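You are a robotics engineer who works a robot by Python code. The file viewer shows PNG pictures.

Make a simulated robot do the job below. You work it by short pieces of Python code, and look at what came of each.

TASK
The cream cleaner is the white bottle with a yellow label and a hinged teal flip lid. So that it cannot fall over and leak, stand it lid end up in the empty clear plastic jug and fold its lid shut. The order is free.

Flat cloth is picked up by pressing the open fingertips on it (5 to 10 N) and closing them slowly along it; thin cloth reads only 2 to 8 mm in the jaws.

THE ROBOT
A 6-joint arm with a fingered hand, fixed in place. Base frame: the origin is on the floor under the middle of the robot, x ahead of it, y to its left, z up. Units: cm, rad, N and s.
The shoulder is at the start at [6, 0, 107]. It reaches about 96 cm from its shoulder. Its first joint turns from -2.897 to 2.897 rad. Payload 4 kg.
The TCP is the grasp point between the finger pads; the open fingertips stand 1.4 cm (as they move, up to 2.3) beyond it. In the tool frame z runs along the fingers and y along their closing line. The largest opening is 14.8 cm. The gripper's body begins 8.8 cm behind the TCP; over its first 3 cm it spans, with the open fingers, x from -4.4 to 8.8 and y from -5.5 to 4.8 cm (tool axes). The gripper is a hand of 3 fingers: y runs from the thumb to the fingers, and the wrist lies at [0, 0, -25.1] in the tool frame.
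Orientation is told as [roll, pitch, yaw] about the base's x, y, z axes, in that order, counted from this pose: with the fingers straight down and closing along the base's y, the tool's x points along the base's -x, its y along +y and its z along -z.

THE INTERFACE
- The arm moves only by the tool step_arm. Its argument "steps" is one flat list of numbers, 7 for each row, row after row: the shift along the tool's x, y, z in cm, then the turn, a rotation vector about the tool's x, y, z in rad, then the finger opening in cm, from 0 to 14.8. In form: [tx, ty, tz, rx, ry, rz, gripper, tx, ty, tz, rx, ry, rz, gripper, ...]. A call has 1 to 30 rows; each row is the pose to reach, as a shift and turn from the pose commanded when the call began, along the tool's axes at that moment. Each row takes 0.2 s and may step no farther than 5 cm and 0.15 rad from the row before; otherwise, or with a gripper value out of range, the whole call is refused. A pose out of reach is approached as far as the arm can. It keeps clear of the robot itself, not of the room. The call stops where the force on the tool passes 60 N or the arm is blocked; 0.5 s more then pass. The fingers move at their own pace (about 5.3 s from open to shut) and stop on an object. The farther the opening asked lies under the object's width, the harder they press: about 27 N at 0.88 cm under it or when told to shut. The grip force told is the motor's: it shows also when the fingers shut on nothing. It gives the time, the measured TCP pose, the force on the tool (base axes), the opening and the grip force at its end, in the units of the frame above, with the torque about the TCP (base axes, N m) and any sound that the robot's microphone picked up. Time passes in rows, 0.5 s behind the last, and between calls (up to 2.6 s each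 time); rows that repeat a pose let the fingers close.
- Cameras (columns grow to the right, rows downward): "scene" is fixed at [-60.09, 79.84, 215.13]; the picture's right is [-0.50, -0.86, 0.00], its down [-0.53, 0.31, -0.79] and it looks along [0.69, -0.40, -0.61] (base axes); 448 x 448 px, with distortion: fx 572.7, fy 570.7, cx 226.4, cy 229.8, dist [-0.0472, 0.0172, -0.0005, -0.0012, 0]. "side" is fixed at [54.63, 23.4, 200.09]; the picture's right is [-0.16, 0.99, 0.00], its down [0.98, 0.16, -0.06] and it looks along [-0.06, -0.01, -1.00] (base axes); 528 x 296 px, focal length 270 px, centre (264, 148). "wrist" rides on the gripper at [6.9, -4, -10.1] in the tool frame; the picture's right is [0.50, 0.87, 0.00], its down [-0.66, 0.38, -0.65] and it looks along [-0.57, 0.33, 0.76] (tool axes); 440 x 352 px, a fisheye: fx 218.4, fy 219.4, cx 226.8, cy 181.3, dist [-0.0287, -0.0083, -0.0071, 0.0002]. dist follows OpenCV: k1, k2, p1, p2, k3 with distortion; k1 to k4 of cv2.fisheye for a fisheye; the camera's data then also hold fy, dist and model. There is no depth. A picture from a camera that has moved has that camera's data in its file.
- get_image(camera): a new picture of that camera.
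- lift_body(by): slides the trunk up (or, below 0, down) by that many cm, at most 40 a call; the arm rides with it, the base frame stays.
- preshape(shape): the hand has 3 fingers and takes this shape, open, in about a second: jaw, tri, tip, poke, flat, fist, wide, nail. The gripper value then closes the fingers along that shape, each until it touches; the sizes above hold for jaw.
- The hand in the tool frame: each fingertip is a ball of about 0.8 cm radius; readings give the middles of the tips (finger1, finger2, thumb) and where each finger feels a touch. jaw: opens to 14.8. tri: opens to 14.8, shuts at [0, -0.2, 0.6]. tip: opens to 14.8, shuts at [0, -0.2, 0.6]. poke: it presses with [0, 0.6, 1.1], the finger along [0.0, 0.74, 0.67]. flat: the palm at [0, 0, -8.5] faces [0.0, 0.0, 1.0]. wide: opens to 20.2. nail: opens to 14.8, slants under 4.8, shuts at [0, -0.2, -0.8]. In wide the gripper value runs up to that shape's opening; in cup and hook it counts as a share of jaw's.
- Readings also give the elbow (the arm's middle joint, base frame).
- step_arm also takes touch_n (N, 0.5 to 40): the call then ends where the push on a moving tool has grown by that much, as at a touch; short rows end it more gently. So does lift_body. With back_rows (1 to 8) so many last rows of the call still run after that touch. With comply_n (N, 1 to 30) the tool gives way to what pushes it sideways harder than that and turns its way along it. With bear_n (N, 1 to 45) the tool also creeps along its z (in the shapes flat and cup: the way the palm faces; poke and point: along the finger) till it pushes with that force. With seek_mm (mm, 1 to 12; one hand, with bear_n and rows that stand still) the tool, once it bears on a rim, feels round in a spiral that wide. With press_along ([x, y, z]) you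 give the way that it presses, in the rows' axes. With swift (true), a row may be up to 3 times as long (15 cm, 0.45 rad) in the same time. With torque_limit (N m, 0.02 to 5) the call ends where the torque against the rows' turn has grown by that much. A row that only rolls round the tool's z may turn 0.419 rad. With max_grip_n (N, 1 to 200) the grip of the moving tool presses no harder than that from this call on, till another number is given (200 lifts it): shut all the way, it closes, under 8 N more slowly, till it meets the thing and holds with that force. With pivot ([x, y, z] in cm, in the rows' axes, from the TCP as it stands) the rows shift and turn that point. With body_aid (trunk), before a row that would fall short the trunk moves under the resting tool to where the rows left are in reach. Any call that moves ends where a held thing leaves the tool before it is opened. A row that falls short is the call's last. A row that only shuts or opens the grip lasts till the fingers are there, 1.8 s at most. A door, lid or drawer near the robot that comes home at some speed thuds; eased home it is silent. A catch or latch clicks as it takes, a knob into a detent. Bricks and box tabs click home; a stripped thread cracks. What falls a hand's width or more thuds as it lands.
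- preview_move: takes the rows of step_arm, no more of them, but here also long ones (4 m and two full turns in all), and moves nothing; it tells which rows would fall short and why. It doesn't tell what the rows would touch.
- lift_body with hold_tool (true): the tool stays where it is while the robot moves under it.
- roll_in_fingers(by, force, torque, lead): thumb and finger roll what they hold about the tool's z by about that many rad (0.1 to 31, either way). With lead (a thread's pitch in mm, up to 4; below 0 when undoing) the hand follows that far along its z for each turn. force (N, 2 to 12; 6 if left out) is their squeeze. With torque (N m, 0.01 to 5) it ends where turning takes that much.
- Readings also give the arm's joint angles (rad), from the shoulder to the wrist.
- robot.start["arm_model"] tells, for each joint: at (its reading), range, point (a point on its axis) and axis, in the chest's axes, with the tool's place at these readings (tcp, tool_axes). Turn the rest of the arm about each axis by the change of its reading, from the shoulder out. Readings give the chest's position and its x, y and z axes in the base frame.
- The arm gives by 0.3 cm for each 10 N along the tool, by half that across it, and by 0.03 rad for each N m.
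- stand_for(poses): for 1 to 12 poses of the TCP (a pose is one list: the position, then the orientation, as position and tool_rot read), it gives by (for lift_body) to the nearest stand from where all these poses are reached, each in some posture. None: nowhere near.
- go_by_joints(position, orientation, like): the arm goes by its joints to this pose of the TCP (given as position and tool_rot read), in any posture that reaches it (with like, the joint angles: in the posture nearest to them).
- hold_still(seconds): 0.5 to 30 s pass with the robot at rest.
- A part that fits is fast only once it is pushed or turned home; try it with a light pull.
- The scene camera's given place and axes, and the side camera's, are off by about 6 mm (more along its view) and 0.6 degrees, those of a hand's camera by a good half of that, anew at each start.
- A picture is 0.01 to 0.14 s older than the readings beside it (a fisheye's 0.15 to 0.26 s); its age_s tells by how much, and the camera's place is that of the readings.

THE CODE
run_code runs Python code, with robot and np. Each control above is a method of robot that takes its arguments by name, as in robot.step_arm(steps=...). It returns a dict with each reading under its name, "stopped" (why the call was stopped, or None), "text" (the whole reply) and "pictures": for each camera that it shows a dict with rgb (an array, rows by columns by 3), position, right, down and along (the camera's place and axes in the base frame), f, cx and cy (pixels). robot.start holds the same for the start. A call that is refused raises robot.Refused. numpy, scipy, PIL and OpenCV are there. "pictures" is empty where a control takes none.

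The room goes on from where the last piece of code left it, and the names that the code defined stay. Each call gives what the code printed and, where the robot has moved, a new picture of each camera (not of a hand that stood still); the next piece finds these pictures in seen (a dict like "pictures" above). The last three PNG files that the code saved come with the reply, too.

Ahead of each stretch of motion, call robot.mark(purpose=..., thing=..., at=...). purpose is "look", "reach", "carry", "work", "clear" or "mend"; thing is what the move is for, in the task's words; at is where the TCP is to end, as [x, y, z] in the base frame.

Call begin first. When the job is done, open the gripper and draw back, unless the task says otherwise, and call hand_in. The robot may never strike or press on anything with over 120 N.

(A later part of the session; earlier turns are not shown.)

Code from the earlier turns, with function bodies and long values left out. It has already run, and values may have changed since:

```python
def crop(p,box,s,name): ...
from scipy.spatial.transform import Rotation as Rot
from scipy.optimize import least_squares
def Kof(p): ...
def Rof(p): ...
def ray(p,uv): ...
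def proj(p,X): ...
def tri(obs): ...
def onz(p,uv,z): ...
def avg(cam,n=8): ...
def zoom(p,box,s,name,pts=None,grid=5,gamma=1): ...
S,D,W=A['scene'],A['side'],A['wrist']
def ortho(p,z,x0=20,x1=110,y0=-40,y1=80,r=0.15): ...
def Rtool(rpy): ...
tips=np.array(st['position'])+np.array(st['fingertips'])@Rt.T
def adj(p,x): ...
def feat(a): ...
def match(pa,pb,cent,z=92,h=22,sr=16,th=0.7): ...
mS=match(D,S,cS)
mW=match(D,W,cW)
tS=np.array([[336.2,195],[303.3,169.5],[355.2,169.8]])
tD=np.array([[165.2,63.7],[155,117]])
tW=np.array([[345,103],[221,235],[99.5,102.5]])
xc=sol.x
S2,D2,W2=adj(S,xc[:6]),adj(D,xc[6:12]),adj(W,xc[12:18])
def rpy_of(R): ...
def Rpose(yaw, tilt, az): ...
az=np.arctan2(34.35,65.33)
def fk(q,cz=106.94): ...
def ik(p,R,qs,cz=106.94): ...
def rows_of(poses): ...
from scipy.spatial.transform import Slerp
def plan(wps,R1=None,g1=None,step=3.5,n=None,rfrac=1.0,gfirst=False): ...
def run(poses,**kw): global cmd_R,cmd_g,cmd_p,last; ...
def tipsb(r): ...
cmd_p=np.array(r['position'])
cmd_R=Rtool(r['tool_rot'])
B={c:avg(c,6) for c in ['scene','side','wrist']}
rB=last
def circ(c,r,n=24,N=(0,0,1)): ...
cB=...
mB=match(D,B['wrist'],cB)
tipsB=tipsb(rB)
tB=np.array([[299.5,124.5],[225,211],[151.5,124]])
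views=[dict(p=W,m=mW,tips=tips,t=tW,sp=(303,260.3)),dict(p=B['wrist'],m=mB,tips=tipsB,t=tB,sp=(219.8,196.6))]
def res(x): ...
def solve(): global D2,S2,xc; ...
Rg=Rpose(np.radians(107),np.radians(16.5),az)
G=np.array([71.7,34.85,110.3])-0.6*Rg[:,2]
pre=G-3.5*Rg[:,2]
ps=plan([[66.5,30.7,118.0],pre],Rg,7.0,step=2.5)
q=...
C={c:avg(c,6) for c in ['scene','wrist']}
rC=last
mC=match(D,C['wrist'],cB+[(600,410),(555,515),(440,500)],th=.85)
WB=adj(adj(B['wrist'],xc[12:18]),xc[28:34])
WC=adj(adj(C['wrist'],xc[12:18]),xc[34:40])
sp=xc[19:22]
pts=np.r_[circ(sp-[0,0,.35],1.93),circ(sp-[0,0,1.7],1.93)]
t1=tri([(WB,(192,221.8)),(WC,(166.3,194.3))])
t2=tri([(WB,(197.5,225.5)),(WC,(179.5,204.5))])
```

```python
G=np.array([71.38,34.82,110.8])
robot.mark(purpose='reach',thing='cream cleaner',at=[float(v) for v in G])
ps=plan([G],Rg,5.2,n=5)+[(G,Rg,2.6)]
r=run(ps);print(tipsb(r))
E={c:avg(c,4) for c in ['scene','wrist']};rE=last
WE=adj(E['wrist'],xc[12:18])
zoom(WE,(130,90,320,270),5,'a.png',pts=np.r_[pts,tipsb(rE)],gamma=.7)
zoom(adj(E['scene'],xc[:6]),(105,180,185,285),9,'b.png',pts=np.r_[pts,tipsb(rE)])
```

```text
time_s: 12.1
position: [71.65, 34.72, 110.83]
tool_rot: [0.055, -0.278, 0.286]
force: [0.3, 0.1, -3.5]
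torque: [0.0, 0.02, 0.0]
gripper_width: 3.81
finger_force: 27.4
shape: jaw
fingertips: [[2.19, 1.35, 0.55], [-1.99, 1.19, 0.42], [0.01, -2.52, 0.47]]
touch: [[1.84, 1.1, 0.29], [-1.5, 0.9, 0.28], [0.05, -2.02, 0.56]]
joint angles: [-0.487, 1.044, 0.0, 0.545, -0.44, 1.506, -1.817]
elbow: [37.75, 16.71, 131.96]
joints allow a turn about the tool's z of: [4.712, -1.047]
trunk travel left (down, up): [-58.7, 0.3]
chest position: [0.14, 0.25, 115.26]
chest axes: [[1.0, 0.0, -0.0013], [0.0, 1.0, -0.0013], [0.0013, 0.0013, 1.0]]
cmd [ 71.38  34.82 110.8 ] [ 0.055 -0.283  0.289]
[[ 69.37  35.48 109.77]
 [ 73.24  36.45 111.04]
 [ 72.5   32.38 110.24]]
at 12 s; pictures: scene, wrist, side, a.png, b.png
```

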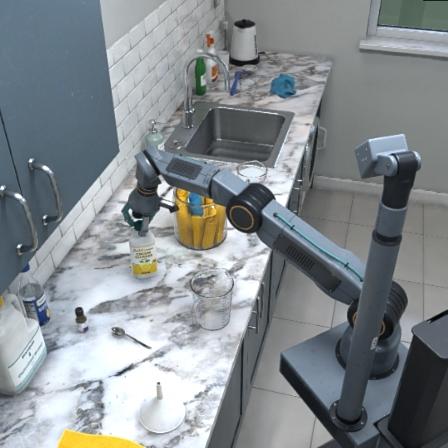

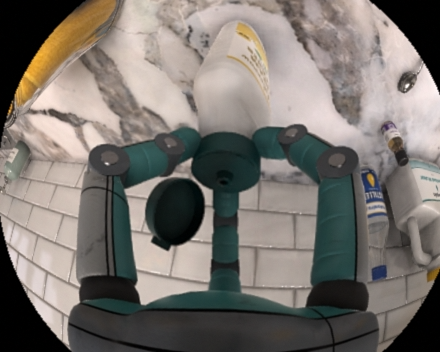

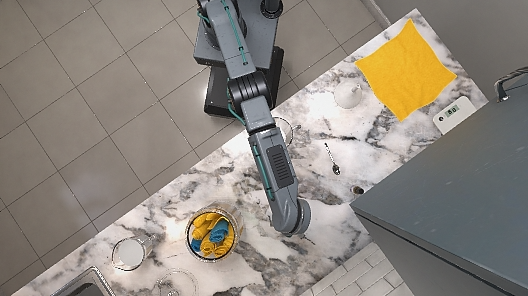

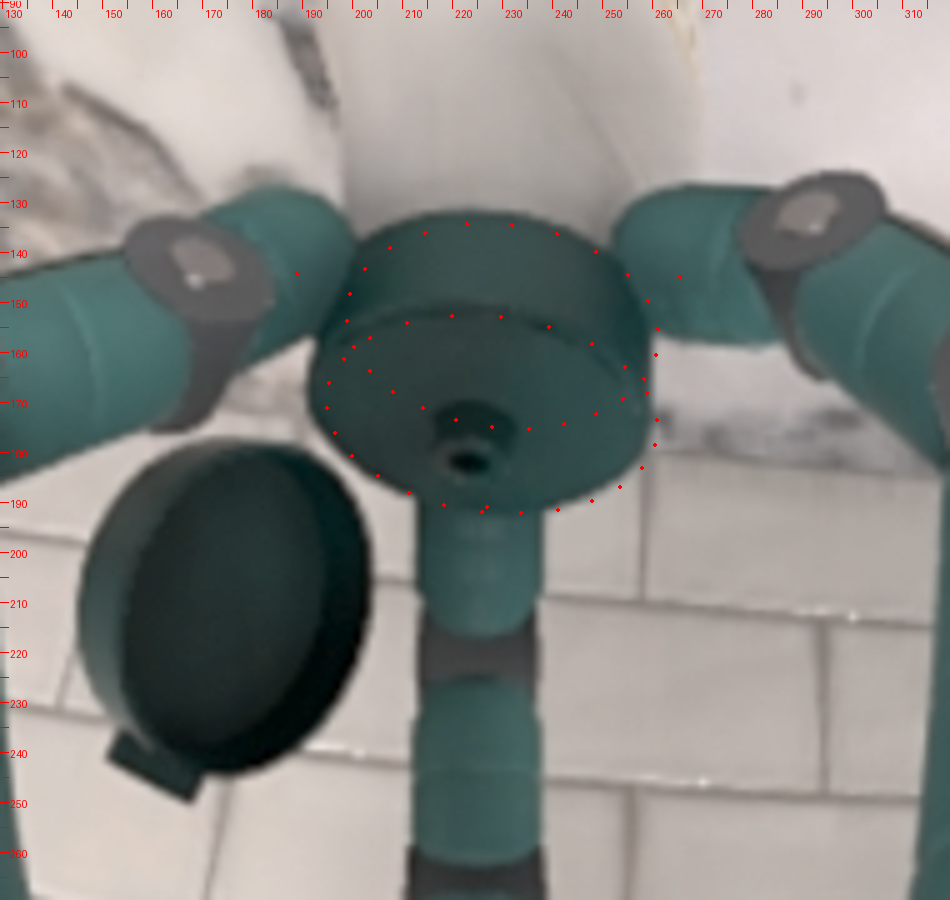

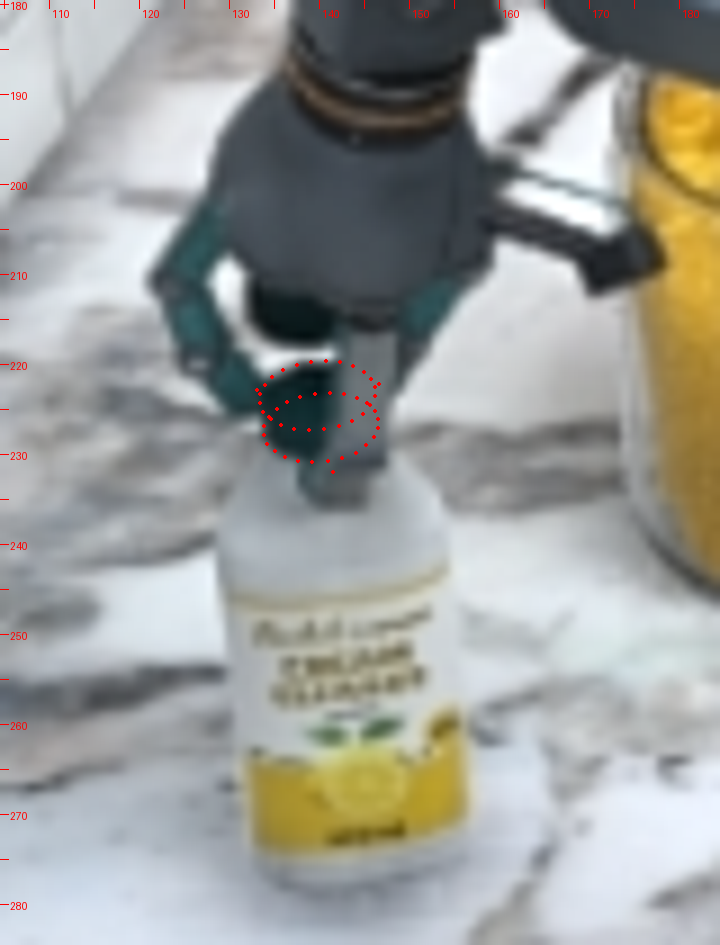

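```python
J=np.array([43.56,25.68,105.12])
H=np.array([43.4,25.6,127.6])
ps=plan([[69.8,34,115.2],[63,31.3,124.3],[54,28.4,128.6],H],Rg,2.6,step=2.6)
q=np.array(last['joint angles'])
for p,R,g in ps:
    q,e=ik(p,R,q,115.3);print(p.round(1),q.round(2),round(e,2))
pv=robot.preview_move(steps=rows_of(ps))['text'];print(pv)
assert pv.startswith('every')
robot.mark(purpose='carry',thing='cream cleaner',at=[43.4,25.6,111.2])
r=run(ps);print(tipsb(r))
F={c:avg(c,6) for c in ['scene','wrist','side']};rF=last
WF=adj(F['wrist'],xc[12:18]);SF=adj(F['scene'],xc[:6]);DF=adj(F['side'],xc[6:12])
jp=np.r_[circ(J,5.95,36),circ([J[0],J[1],91],4.9,36)]
zoom(WF,(130,0,330,200),5,'a.png',pts=jp)
zoom(SF,(170,195,255,340),7,'b.png',pts=np.r_[jp,tipsb(r)])
zoom(DF,(240,95,320,170),10,'c.png',pts=np.r_[jp,tipsb(r)])
```

```text
[ 71.1  34.7 111.7] [-0.49  1.02  0.    0.58 -0.44  1.49 -1.81] 0.0
[ 70.7  34.4 112.9] [-0.49  0.99  0.    0.59 -0.44  1.51 -1.82] 0.0
[ 70.1  34.2 114.4] [-0.49  0.96  0.    0.61 -0.45  1.53 -1.82] 0.0
[ 69.4  33.8 116.1] [-0.49  0.92  0.    0.64 -0.45  1.54 -1.83] 0.0
[ 68.4  33.4 117.9] [-0.49  0.88  0.    0.68 -0.46  1.55 -1.83] 0.0
[ 67.2  32.9 119.8] [-0.5   0.82  0.    0.73 -0.46  1.55 -1.83] 0.0
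[ 65.7  32.3 121.6] [-0.5   0.76  0.    0.79 -0.46  1.55 -1.82] 0.0
[ 64.   31.7 123.4] [-0.5   0.69  0.    0.87 -0.46  1.54 -1.82] 0.0
[ 62.1  31.  125. ] [-0.51  0.62  0.    0.95 -0.46  1.53 -1.81] 0.0
[ 60.   30.3 126.4] [-0.52  0.54  0.    1.04 -0.45  1.51 -1.79] 0.0
[ 57.7  29.5 127.5] [-0.52  0.47  0.    1.12 -0.45  1.49 -1.77] 0.0
[ 55.4  28.8 128.3] [-0.54  0.4   0.    1.22 -0.44  1.47 -1.75] 0.0
[ 53.2  28.2 128.7] [-0.55  0.34  0.    1.31 -0.43  1.44 -1.73] 0.0
[ 51.   27.6 128.8] [-0.56  0.28  0.    1.39 -0.42  1.4  -1.7 ] 0.0
[ 49.   27.  128.6] [-0.58  0.22  0.    1.47 -0.42  1.37 -1.67] 0.0
[ 47.2  26.6 128.4] [-0.59  0.17  0.    1.55 -0.41  1.34 -1.65] 0.0
[ 45.6  26.2 128.1] [-0.6   0.14  0.    1.61 -0.41  1.31 -1.62] 0.0
[ 44.4  25.8 127.8] [-0.61  0.1   0.    1.65 -0.4   1.29 -1.6 ] 0.0
[ 43.4  25.6 127.6] [-0.62  0.08  0.    1.69 -0.4   1.28 -1.58] 0.0
every row is in reach
fingertips at the last pose, as now bent (base frame): [[41.3, 26.3, 126.7], [45.2, 27.3, 127.9], [44.5, 23.2, 127.1]]
time_s: 17.1
position: [43.54, 25.57, 127.72]
tool_rot: [0.055, -0.278, 0.286]
force: [-0.8, 0.8, -7.8]
torque: [-0.02, 0.01, -0.01]
gripper_width: 3.82
finger_force: 26.8
shape: jaw
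fingertips: [[2.32, 1.16, 0.5], [-1.99, 1.09, 0.38], [0.01, -2.52, 0.47]]
touch: [[1.92, 1.02, 0.39], [-1.45, 0.97, 0.24], [0.16, -2.01, 0.43]]
joint angles: [-0.618, 0.084, 0.0, 1.681, -0.403, 1.29, -1.593]
elbow: [11.99, 4.16, 154.34]
joints allow a turn about the tool's z of: [4.538, -1.396]
trunk travel left (down, up): [-58.7, 0.3]
chest position: [-0.01, -0.02, 115.41]
chest axes: [[1.0, 0.0, -0.0003], [0.0, 1.0, -0.0009], [0.0003, 0.0009, 1.0]]
cmd [ 43.4  25.6 127.6] [ 0.055 -0.283  0.289]
[[ 41.18  26.11 126.66]
 [ 45.15  27.2  127.96]
 [ 44.39  23.23 127.13]]
at 17 s; pictures: scene, wrist, side, a.png, b.png, c.png
```

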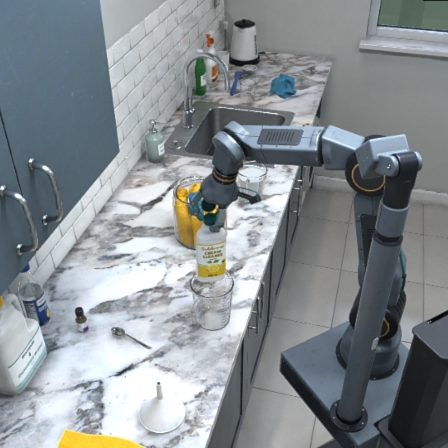

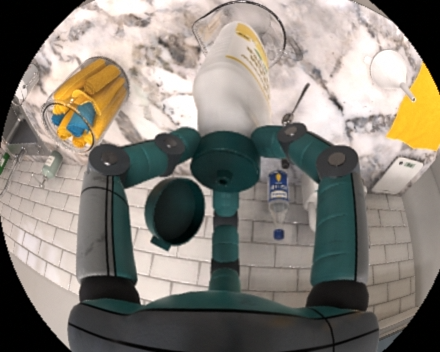

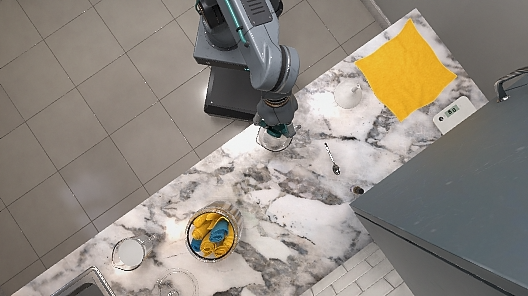

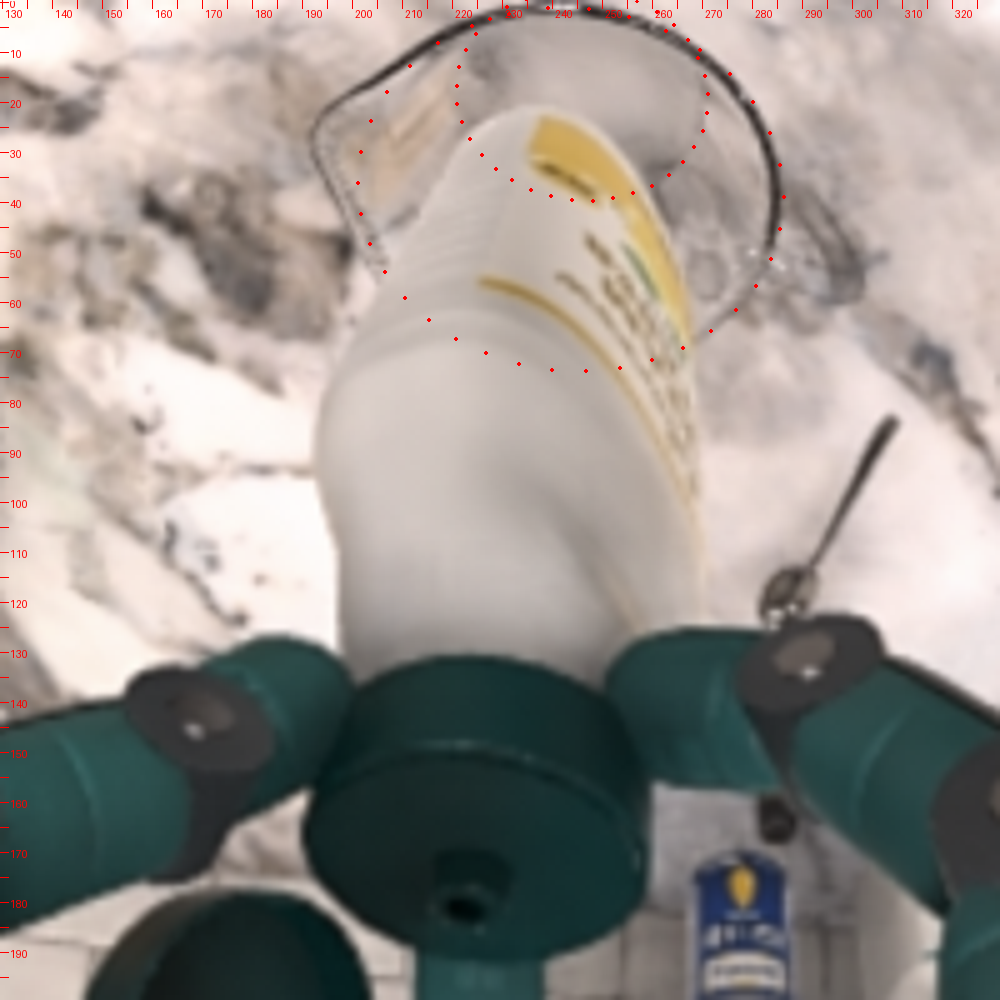

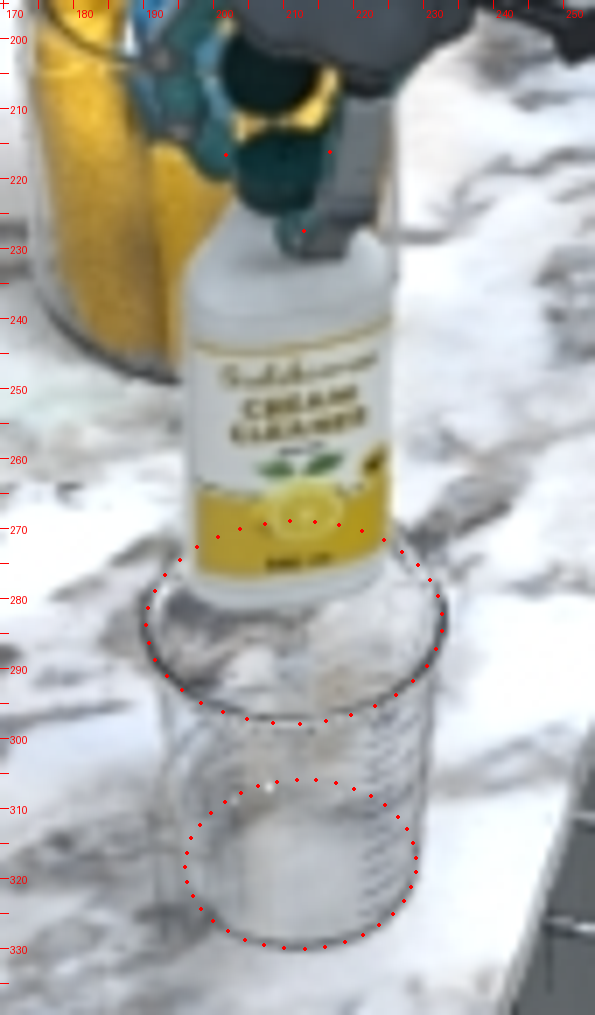

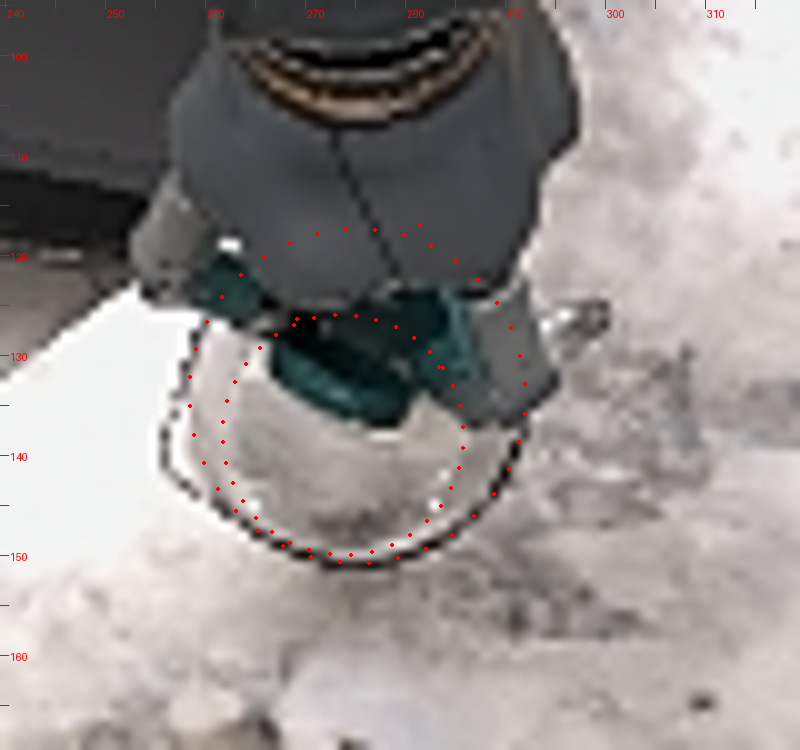

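```python
b0=tri([(S2,(154.3,259.7)),(WB,(228.8,115)),(WC,(240.7,32.7))]);b1=tri([(SF,(223.2,260.7)),(WF,(242.8,35.8))])
print(b0,b1)
s1=tri([(SF,(208.8,215.5)),(WF,(222,178.5))]);print(sp,s1)
print(b0[0]-sp,b1[0]-s1[0])
def sect(c,a=3.85,b=2.45,yaw=np.radians(72),n=40,e=2.6):
    t=np.linspace(0,2*np.pi,n,endpoint=False);u=np.sign(np.cos(t))*np.abs(np.cos(t))**(2/e)*a;v=np.sign(np.sin(t))*np.abs(np.sin(t))**(2/e)*b
    return np.array(c)+np.outer(u,[np.cos(yaw),np.sin(yaw),0])+np.outer(v,[-np.sin(yaw),np.cos(yaw),0])
zoom(S2,(115,198,175,285),10,'a.png',pts=np.r_[sect([sp[0],sp[1],91.2]),sect([sp[0],sp[1],104.5])])
d=np.array(rF['position'])-np.array(rE['position'])
m=np.r_[sect(d+[sp[0],sp[1],91.2]),sect(d+[sp[0],sp[1],104.5]),pts+d]
zoom(SF,(180,195,245,295),10,'b.png',pts=m)
zoom(WF,(170,0,300,200),5,'c.png',pts=m)
print(sp+d)
```

```text
(array([69.14, 32.4 , 97.48]), [0.09, 0.08, 0.04]) (array([ 41.09,  23.29, 114.28]), [0.02, 0.02])
[ 71.67070555  34.90567767 111.62187217] (array([ 44.03,  25.71, 128.42]), [0.07, 0.07])
[ -2.53070555  -2.50567767 -14.14187217] [ -2.94  -2.42 -14.14]
[ 43.56070555  25.75567767 128.51187217]
at 17 s; pictures: a.png, b.png, c.png
```

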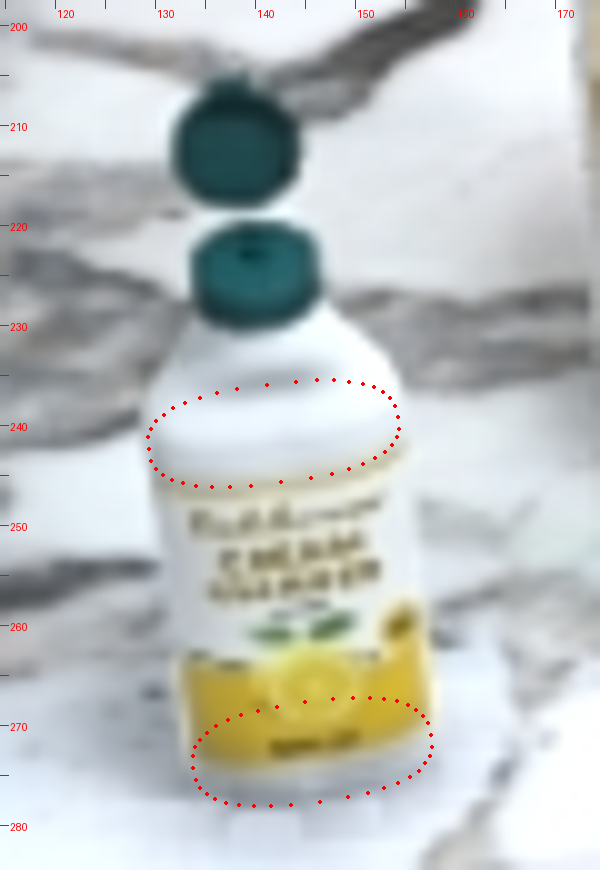

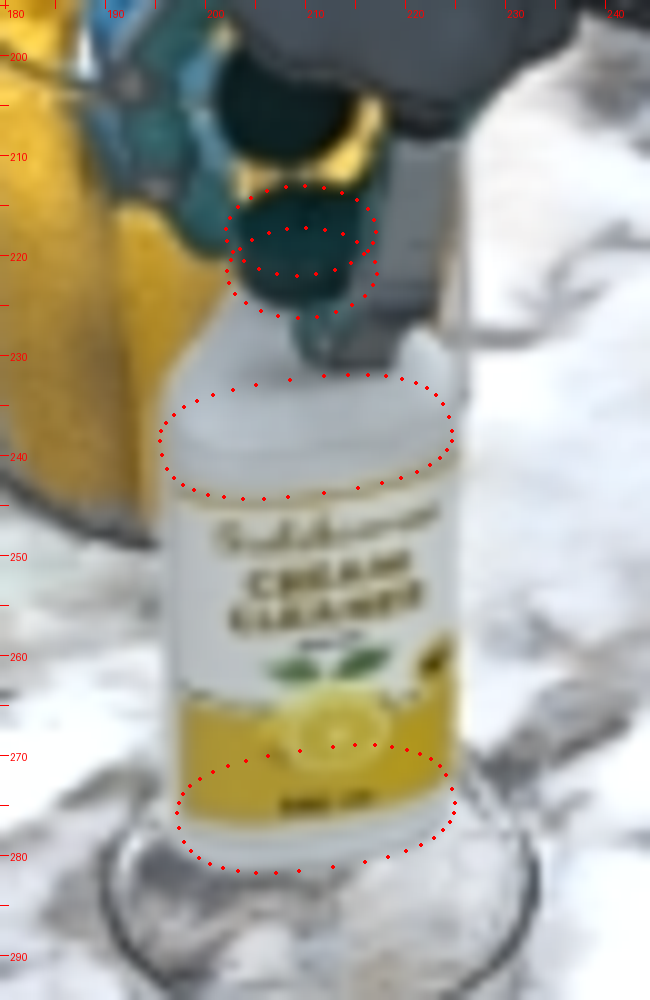

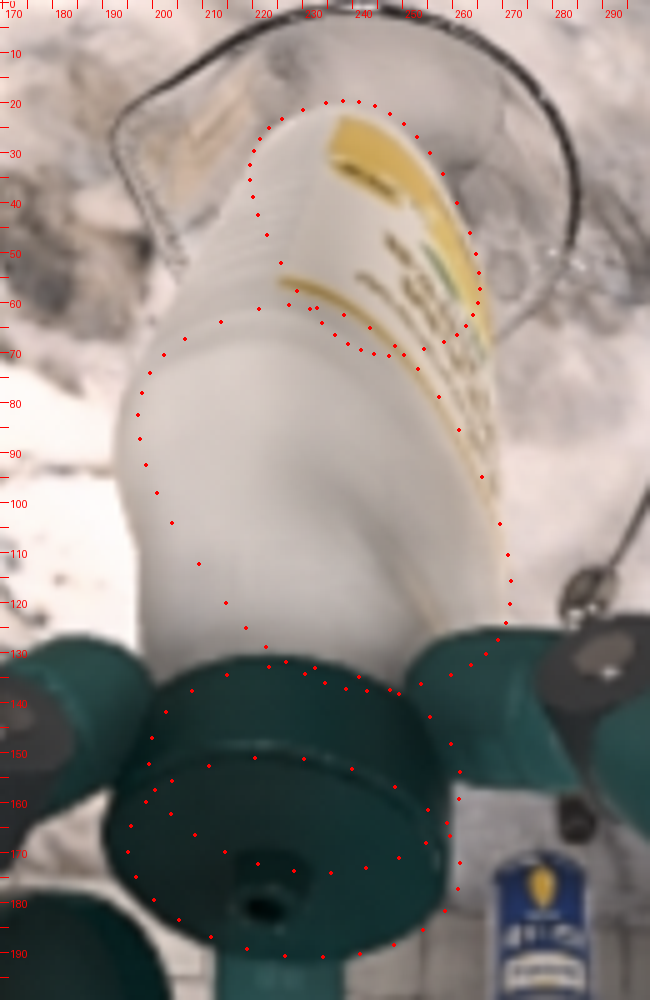

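```python
robot.mark(purpose='carry',thing='cream cleaner',at=[43.4,25.4,111.0])
r=run(plan([[43.4,25.38,112.2]],Rg,2.6,step=2.0))
if r['force'][2]<-5 and not r['stopped']:
    r=run([(np.array([43.4,25.38,z]),Rg,2.6) for z in np.arange(111.95,110.4,-.22)],touch_n=4)
K={c:avg(c,4) for c in ['scene','wrist','side']};rK=last
zoom(adj(K['wrist'],xc[12:18]),(130,0,330,200),5,'a.png',pts=jp)
zoom(adj(K['scene'],xc[:6]),(170,225,255,340),8,'b.png',pts=np.r_[jp,tipsb(r)])
```

```text
time_s: 19.7
position: [43.66, 25.49, 112.3]
tool_rot: [0.055, -0.281, 0.286]
force: [-0.3, 0.3, -6.6]
torque: [-0.06, 0.0, 0.02]
gripper_width: 3.82
finger_force: 27.4
shape: jaw
fingertips: [[2.32, 1.16, 0.5], [-1.99, 1.09, 0.38], [0.01, -2.52, 0.47]]
touch: [[1.88, 0.97, 0.38], [-1.49, 0.89, 0.31], [0.02, -2.0, 0.52]]
joint angles: [-0.611, 0.204, 0.0, 2.044, -0.248, 0.71, -1.389]
elbow: [15.57, 6.69, 152.93]
joints allow a turn about the tool's z of: [4.363, -1.571]
trunk travel left (down, up): [-58.7, 0.3]
chest position: [0.0, -0.02, 115.41]
chest axes: [[1.0, 0.0, -0.0004], [0.0, 1.0, -0.001], [0.0004, 0.001, 1.0]]
cmd [ 43.4   25.38 112.2 ] [ 0.055 -0.283  0.289]
!! resync
time_s: 21.8
position: [43.6, 25.48, 111.04]
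tool_rot: [0.054, -0.279, 0.286]
force: [-0.9, 0.0, -6.3]
torque: [-0.04, -0.03, 0.03]
gripper_width: 3.93
finger_force: 27.2
shape: jaw
fingertips: [[2.2, 1.26, 0.33], [-1.99, 1.05, 0.41], [-0.03, -2.51, 0.44]]
touch: [[1.93, 0.88, 0.39], [-1.61, 0.79, 0.29], [0.11, -2.09, 0.39]]
joint angles: [-0.613, 0.22, 0.0, 2.065, -0.241, 0.667, -1.37]
elbow: [15.97, 6.93, 152.84]
joints allow a turn about the tool's z of: [4.363, -1.571]
trunk travel left (down, up): [-58.5, 0.5]
chest position: [-0.01, -0.02, 115.41]
chest axes: [[1.0, 0.0, -0.0003], [0.0, 1.0, -0.001], [0.0003, 0.001, 1.0]]
stopped in row 8: the force on the tool changed by as much as was asked; the commanded pose now lies on the row's line, as far along as the tool got
cmd [ 43.6   25.48 111.04] [ 0.054 -0.279  0.286]
at 22 s; pictures: scene, wrist, side, a.png, b.png
```

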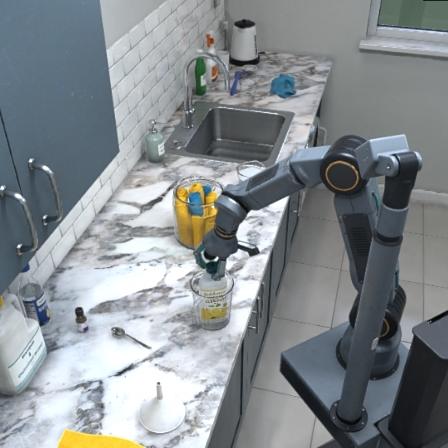

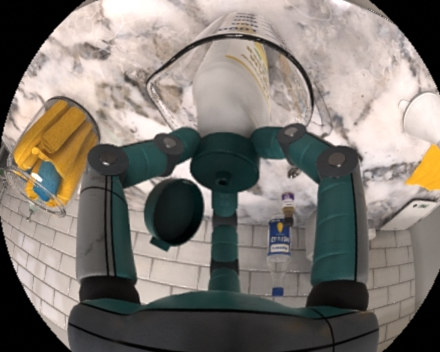

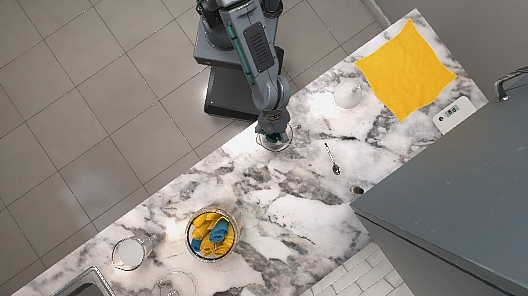

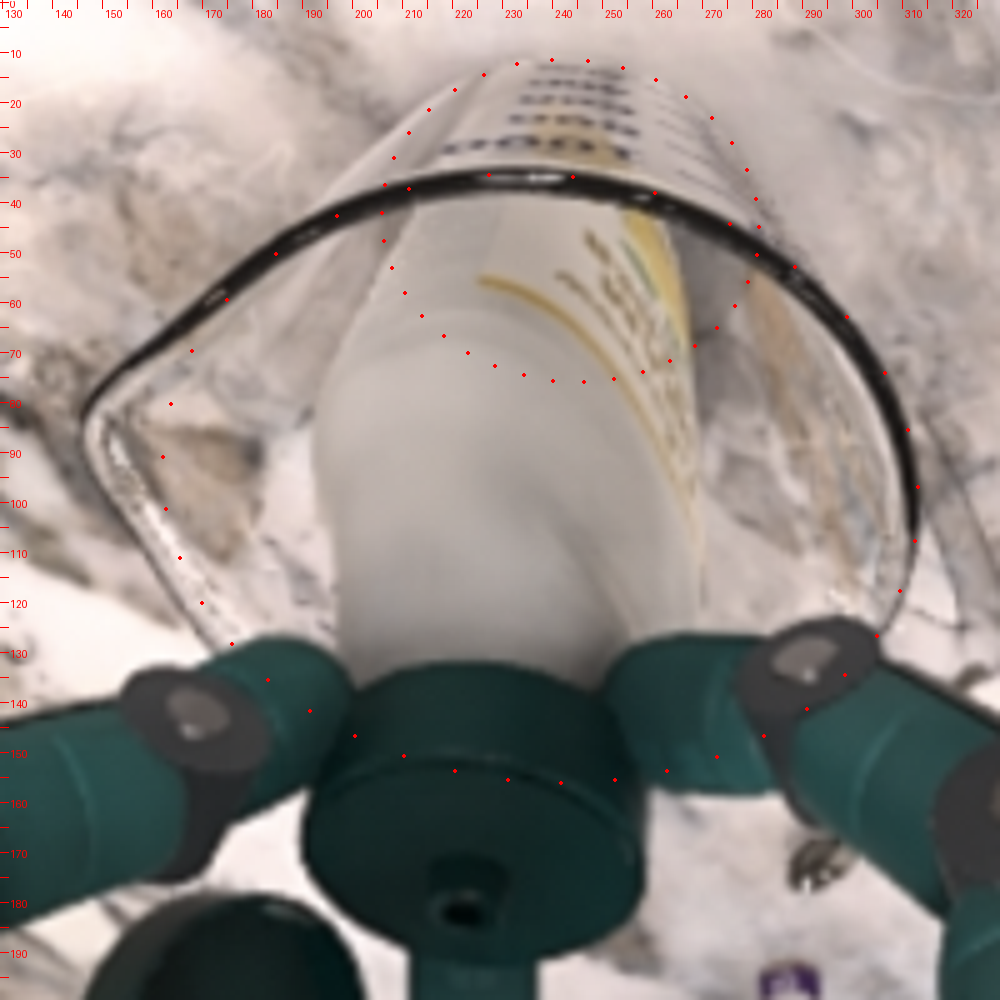

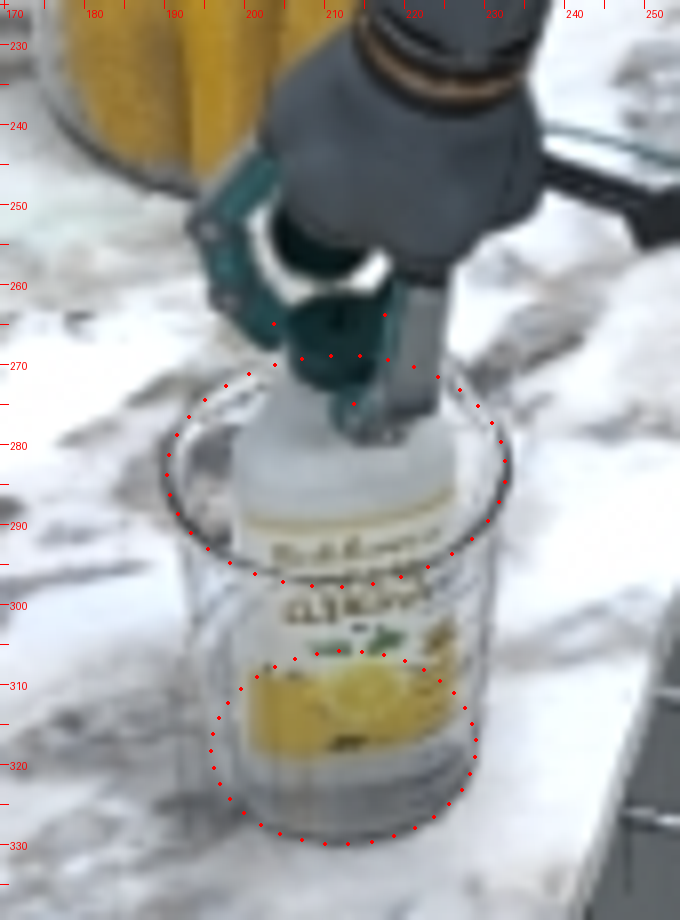

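```python
p0=cmd_p-[0,0,.2]
robot.mark(purpose='clear',thing='cream cleaner',at=[42.6,25.0,114.5])
r=run([(p0,cmd_R,2.6),(p0,cmd_R,6.5)])
L={c:avg(c,4) for c in ['scene','wrist','side']};rL=last
WL=adj(L['wrist'],xc[12:18]);SL=adj(L['scene'],xc[:6])
zoom(WL,(130,90,320,270),5,'a.png',gamma=.7)
zoom(SL,(170,225,255,340),8,'b.png',pts=np.r_[jp,tipsb(r)])
Rp=Rpose(np.radians(133),0,0)
print(ik(np.array([49.7,23.8,120]),Rp,r['joint angles'],115.4),ik(np.array([42.7,25.8,113]),Rp,r['joint angles'],115.4))
```

```text
time_s: 23.2
position: [43.65, 25.29, 110.9]
tool_rot: [0.054, -0.282, 0.286]
force: [0.8, 0.2, 0.1]
torque: [0.01, 0.02, 0.0]
gripper_width: 6.64
finger_force: 0.1
shape: jaw
fingertips: [[3.54, 2.18, 0.63], [-3.55, 2.02, 0.65], [-0.04, -4.04, 0.49]]
joint angles: [-0.611, 0.225, 0.0, 2.066, -0.236, 0.658, -1.372]
elbow: [16.12, 7.02, 152.87]
joints allow a turn about the tool's z of: [4.363, -1.571]
trunk travel left (down, up): [-58.5, 0.5]
chest position: [-0.04, -0.04, 115.42]
chest axes: [[1.0, 0.0, -0.0001], [0.0, 1.0, -0.0008], [0.0001, 0.0008, 1.0]]
cmd [ 43.6   25.48 110.84] [ 0.054 -0.279  0.286]
(array([-0.50006911,  0.39993442,  0.        ,  1.45232644, -0.44942069,
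        1.53406704, -2.27044757]), np.float64(1.833150882689458e-11)) (array([-0.61429875,  0.33246737,  0.        ,  1.7932054 , -0.3275521 ,
        1.19298044, -2.0343106 ]), np.float64(3.267260683919262e-14))
at 23 s; pictures: scene, wrist, side, a.png, b.png
```

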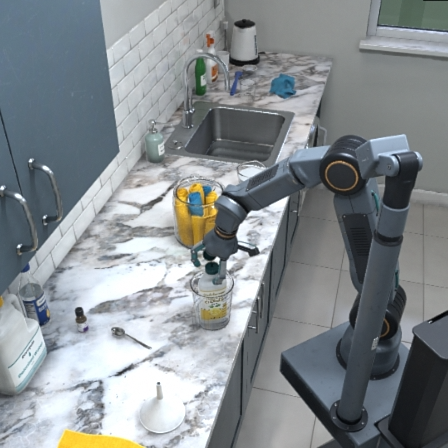

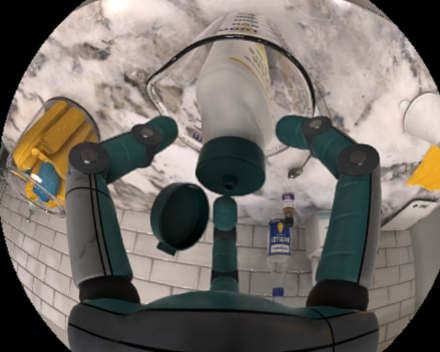

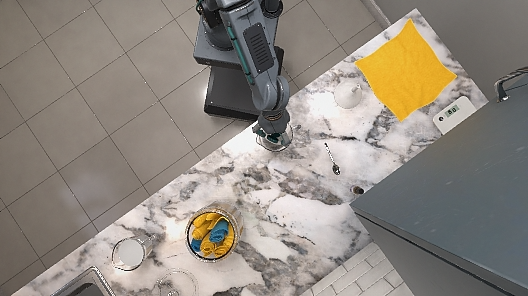

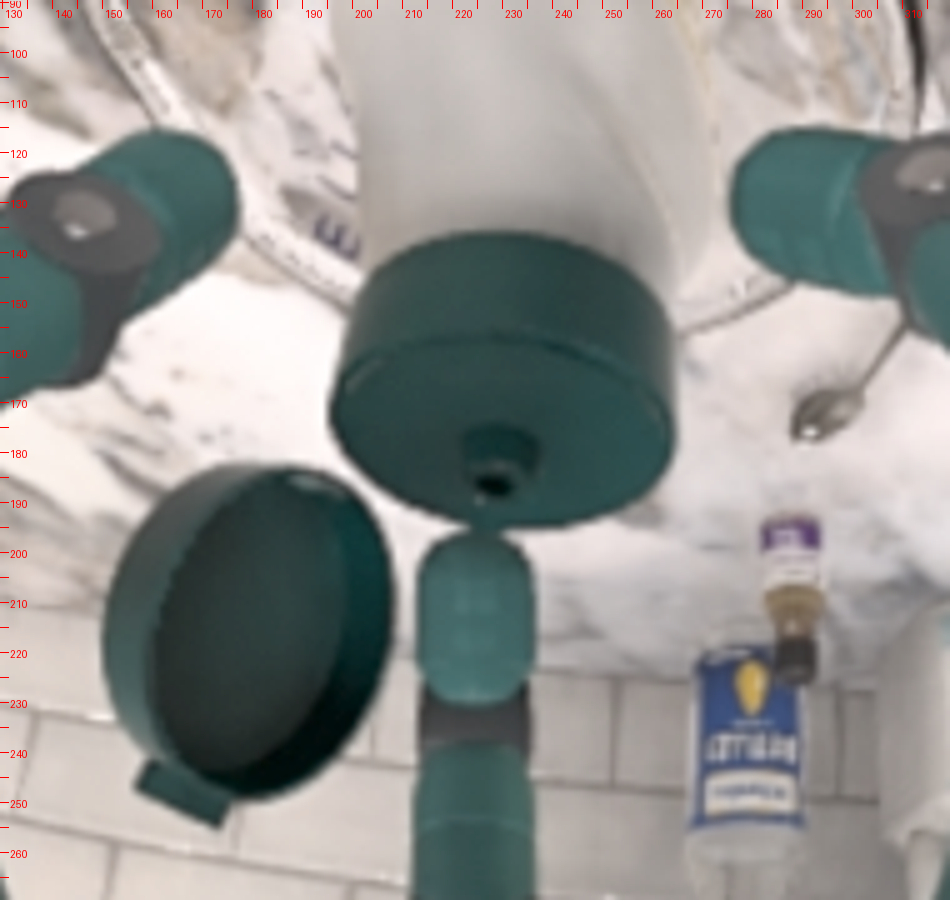

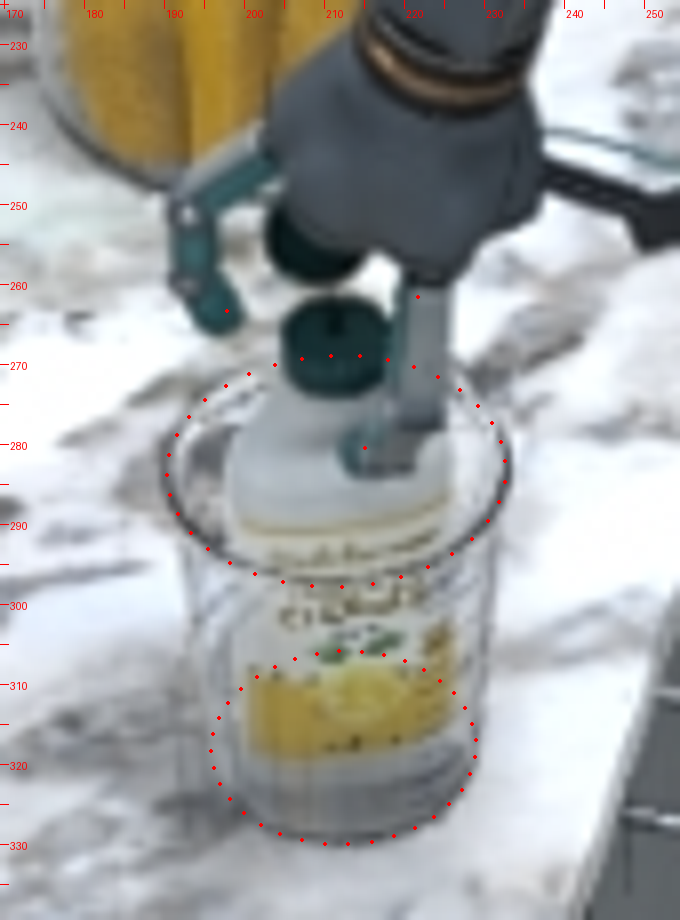

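```python
s2=tri([(SL,(211.2,264.5)),(WL,(228.5,183.5))]);print(s2)
lidc=s2[0]+np.array([74.6,34.05,113.3])-sp
wp=[cmd_p+[-.6,-.3,4],cmd_p+[1.2,-.7,7.8],[49.5,23.5,119.6]]
ps=plan(wp,Rp,6.5,n=9)
sl=Slerp([0,1],Rot.from_matrix([cmd_R,Rp]))
fr=[0,0,.03,.12,.3,.52,.73,.9,1]
ps=[(p,sl(f).as_matrix(),g) for (p,_,g),f in zip(ps,fr)]
hd=np.array([np.cos(np.radians(-17.5)),np.sin(np.radians(-17.5)),0])
nl=hd*np.cos(.3)-np.array([0,0,1])*np.sin(.3)
lp=np.concatenate([circ(lidc+k*nl,rr,N=nl) for k in(-.45,.45) for rr in (1,2.0)]+[[s2[0]+np.array([75.07,33.78,115.55])-sp]])
for p,R,g in ps:
    T=p+np.array(rL['fingertips'])@R.T;print(p.round(1),(np.linalg.norm(T[:,None]-lp[None],axis=2).min(1)-.85).round(1))
robot.mark(purpose='reach',thing='flip lid',at=[49.3,23.6,115.3])
r=run(ps)
r=robot.preshape(shape='poke');print(r['text']);last=r
M={c:avg(c,5) for c in ['scene','wrist','side']};rM=r
WM=adj(M['wrist'],xc[12:18]);SM=adj(M['scene'],xc[:6]);DM=adj(M['side'],xc[6:12])
m=np.r_[pts-sp+s2[0],lp,tipsb(r)]
zoom(WM,(170,40,350,220),5,'a.png',gamma=.7,pts=m)
zoom(SM,(170,200,255,310),8,'b.png',pts=tipsb(r))
```

```text
(array([ 43.39,  25.73, 112.14]), [0.06, 0.06])
[ 43.4  25.4 111.7] [5.3 1.  1.7]
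[ 43.1  25.3 113. ] [5.3 0.6 1.3]
[ 43.   25.2 114.6] [5.5 0.9 1.1]
[ 43.4  25.1 116.5] [5.6 1.7 1.4]
[ 44.3  24.9 118.2] [5.2 2.7 2.4]
[ 45.7  24.6 119.2] [4.3 3.4 3.4]
[ 47.2  24.1 119.5] [3.4 3.8 4.5]
[ 48.6  23.8 119.6] [2.9 4.1 5.6]
[ 49.5  23.5 119.6] [2.8 4.3 6.3]
time_s: 25.6
position: [49.58, 23.27, 119.55]
tool_rot: [0.004, -0.01, 0.753]
force: [-0.3, -0.3, 0.1]
torque: [0.01, 0.01, -0.03]
gripper_width: 6.56
finger_force: 0.0
shape: jaw
fingertips: [[3.49, 1.94, 0.63], [-3.55, 2.02, 0.65], [-0.04, -4.04, 0.49]]
joint angles: [-0.487, 0.382, 0.0, 1.489, -0.428, 1.497, -2.272]
elbow: [22.17, 8.42, 150.33]
joints allow a turn about the tool's z of: [5.236, -0.698]
trunk travel left (down, up): [-58.5, 0.5]
chest position: [-0.02, -0.04, 115.42]
chest axes: [[1.0, 0.0, -0.0003], [0.0, 1.0, -0.0008], [0.0003, 0.0008, 1.0]]
cmd [ 49.5  23.5 119.6] [0.   0.   0.75]
time_s: 27.2
position: [49.58, 23.27, 119.56]
tool_rot: [0.0, 0.0, 0.753]
force: [-0.2, 0.1, 0.5]
torque: [-0.03, -0.03, 0.0]
gripper_width: 0.0
finger_force: 0.0
shape: poke
fingertips: [[1.42, 0.73, -3.06], [-1.48, 0.9, -3.01], [0.01, 0.22, 0.47]]
joint angles: [-0.49, 0.387, 0.0, 1.482, -0.438, 1.511, -2.272]
elbow: [22.38, 8.69, 150.32]
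trunk travel left (down, up): [-58.5, 0.5]
chest position: [-0.01, -0.03, 115.42]
chest axes: [[1.0, 0.0, -0.0003], [0.0, 1.0, -0.0008], [0.0003, 0.0008, 1.0]]
at 27 s; pictures: scene, wrist, side, a.png, b.png
```

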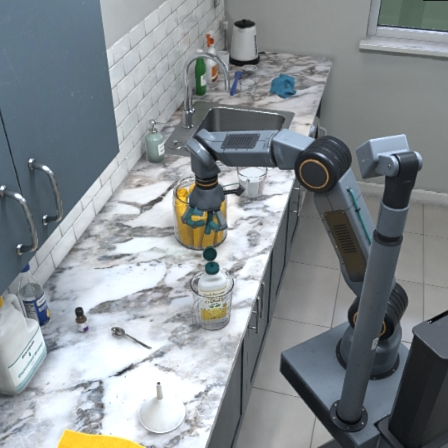

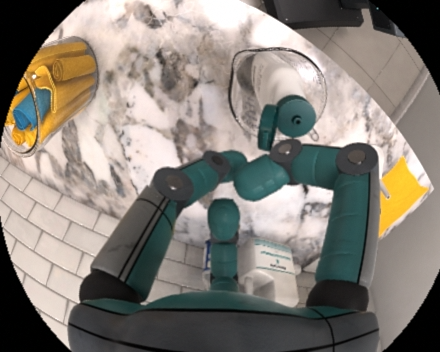

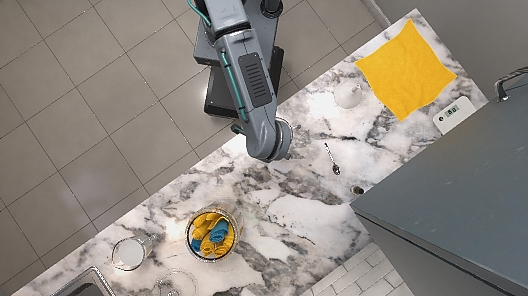

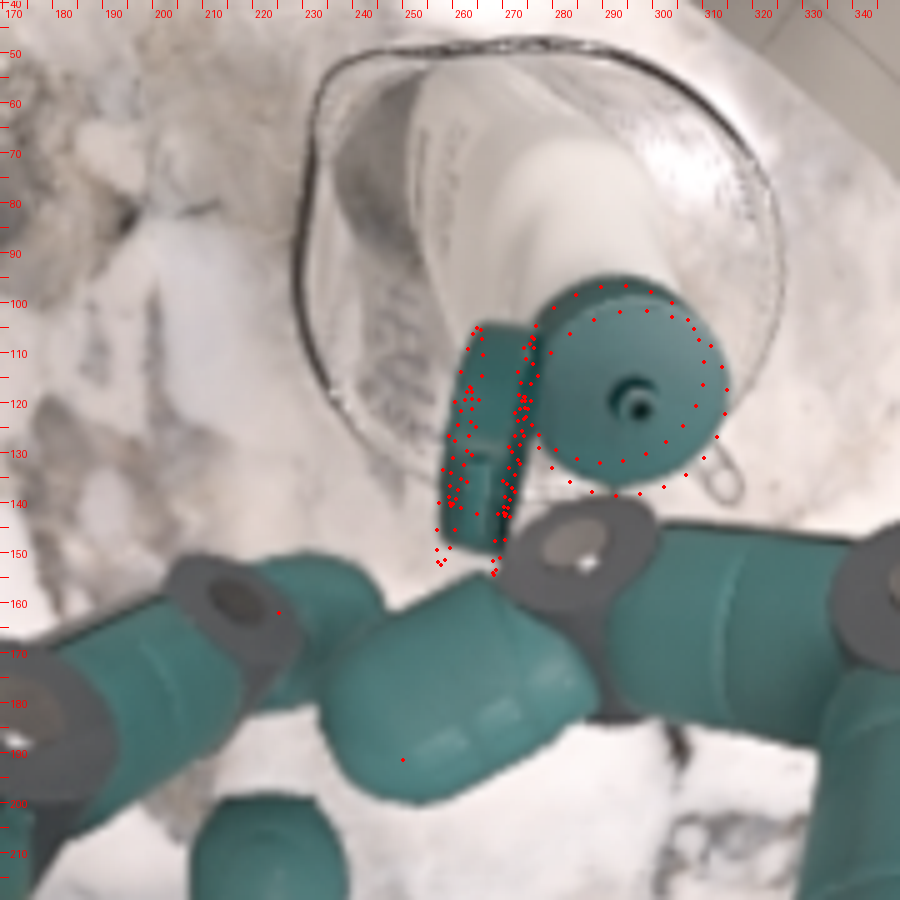

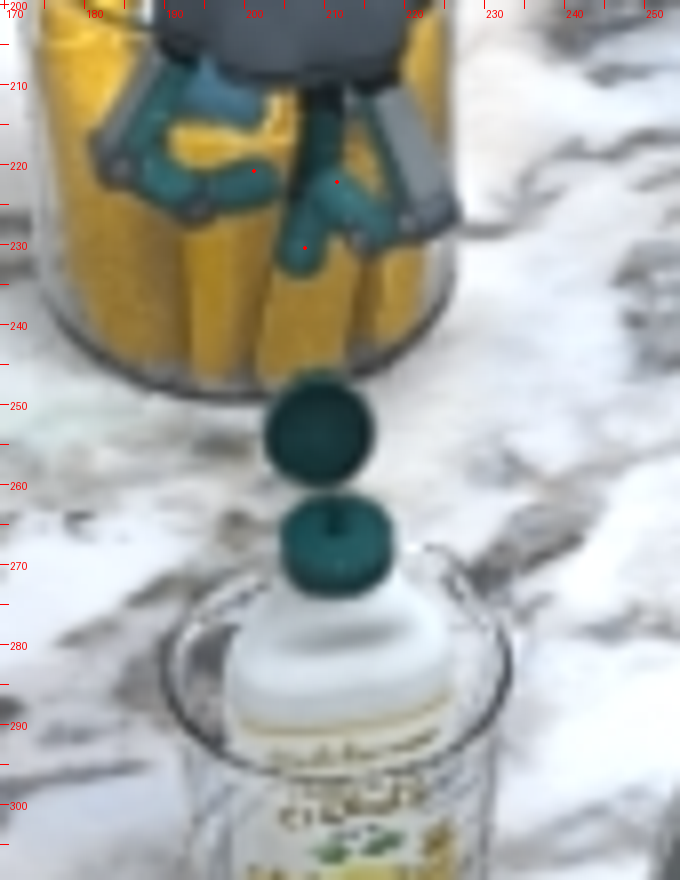

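```python
s3=tri([(SM,(211.2,264.5)),(WL,(228.5,183.5)),(WM,(297,120.7))]);print(s3)
tp=tri([(SM,(208.8,246)),(WL,(164,250.8)),(WM,(265.5,137.3))]);print(tp, tp[0]-s3[0])
lc=tri([(SM,(209.3,253.5)),(WL,(177.2,216)),(WM,(266.5,126))]);print(lc, lc[0]-s3[0])
e1,e2=onz(WM,(275.8,105.5),lc[0][2]+.3),onz(WM,(269.8,150),lc[0][2]+.9);print(np.degrees(np.arctan2(*(e2-e1)[1::-1]))-90)
for v in (tp,lc): print(np.degrees(np.arctan2(*(v[0]-s3[0])[1::-1])))
C0=s3[0]-[0,0,.35]
hd=np.array([np.cos(np.radians(-17.5)),np.sin(np.radians(-17.5)),0]);up=np.array([0,0,1.])
HG=C0+2.1*hd+.1*up
def an(th):
    th=np.radians(th);return -np.cos(th)*hd+np.sin(th)*up,np.sin(th)*hd+np.cos(th)*up
def lidpts(th):
    a,n=an(th);return np.r_[circ(HG+2.1*a-.05*n,1.95,N=n),circ(HG+2.1*a+.85*n,1.95,N=n)]
cp=np.r_[circ(C0,1.93),circ(C0-1.35*up,1.93)]
zoom(WL,(130,110,290,270),6,'a.png',gamma=.7,pts=np.r_[cp,lidpts(106)])
zoom(WM,(240,80,330,170),9,'b.png',gamma=.7,pts=np.r_[cp,lidpts(106)])
```

```text
(array([ 43.37,  25.67, 112.13]), [0.1, 0.06, 0.1])
(array([ 46.7 ,  24.5 , 115.89]), [0.1, 0.09, 0.17]) [ 3.33 -1.17  3.76]
(array([ 46.29,  24.69, 113.69]), [0.07, 0.11, 0.09]) [ 2.92 -0.98  1.56]
-19.55064430372809
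-19.358994175694715
-18.552599128847937
at 27 s; pictures: a.png, b.png
```

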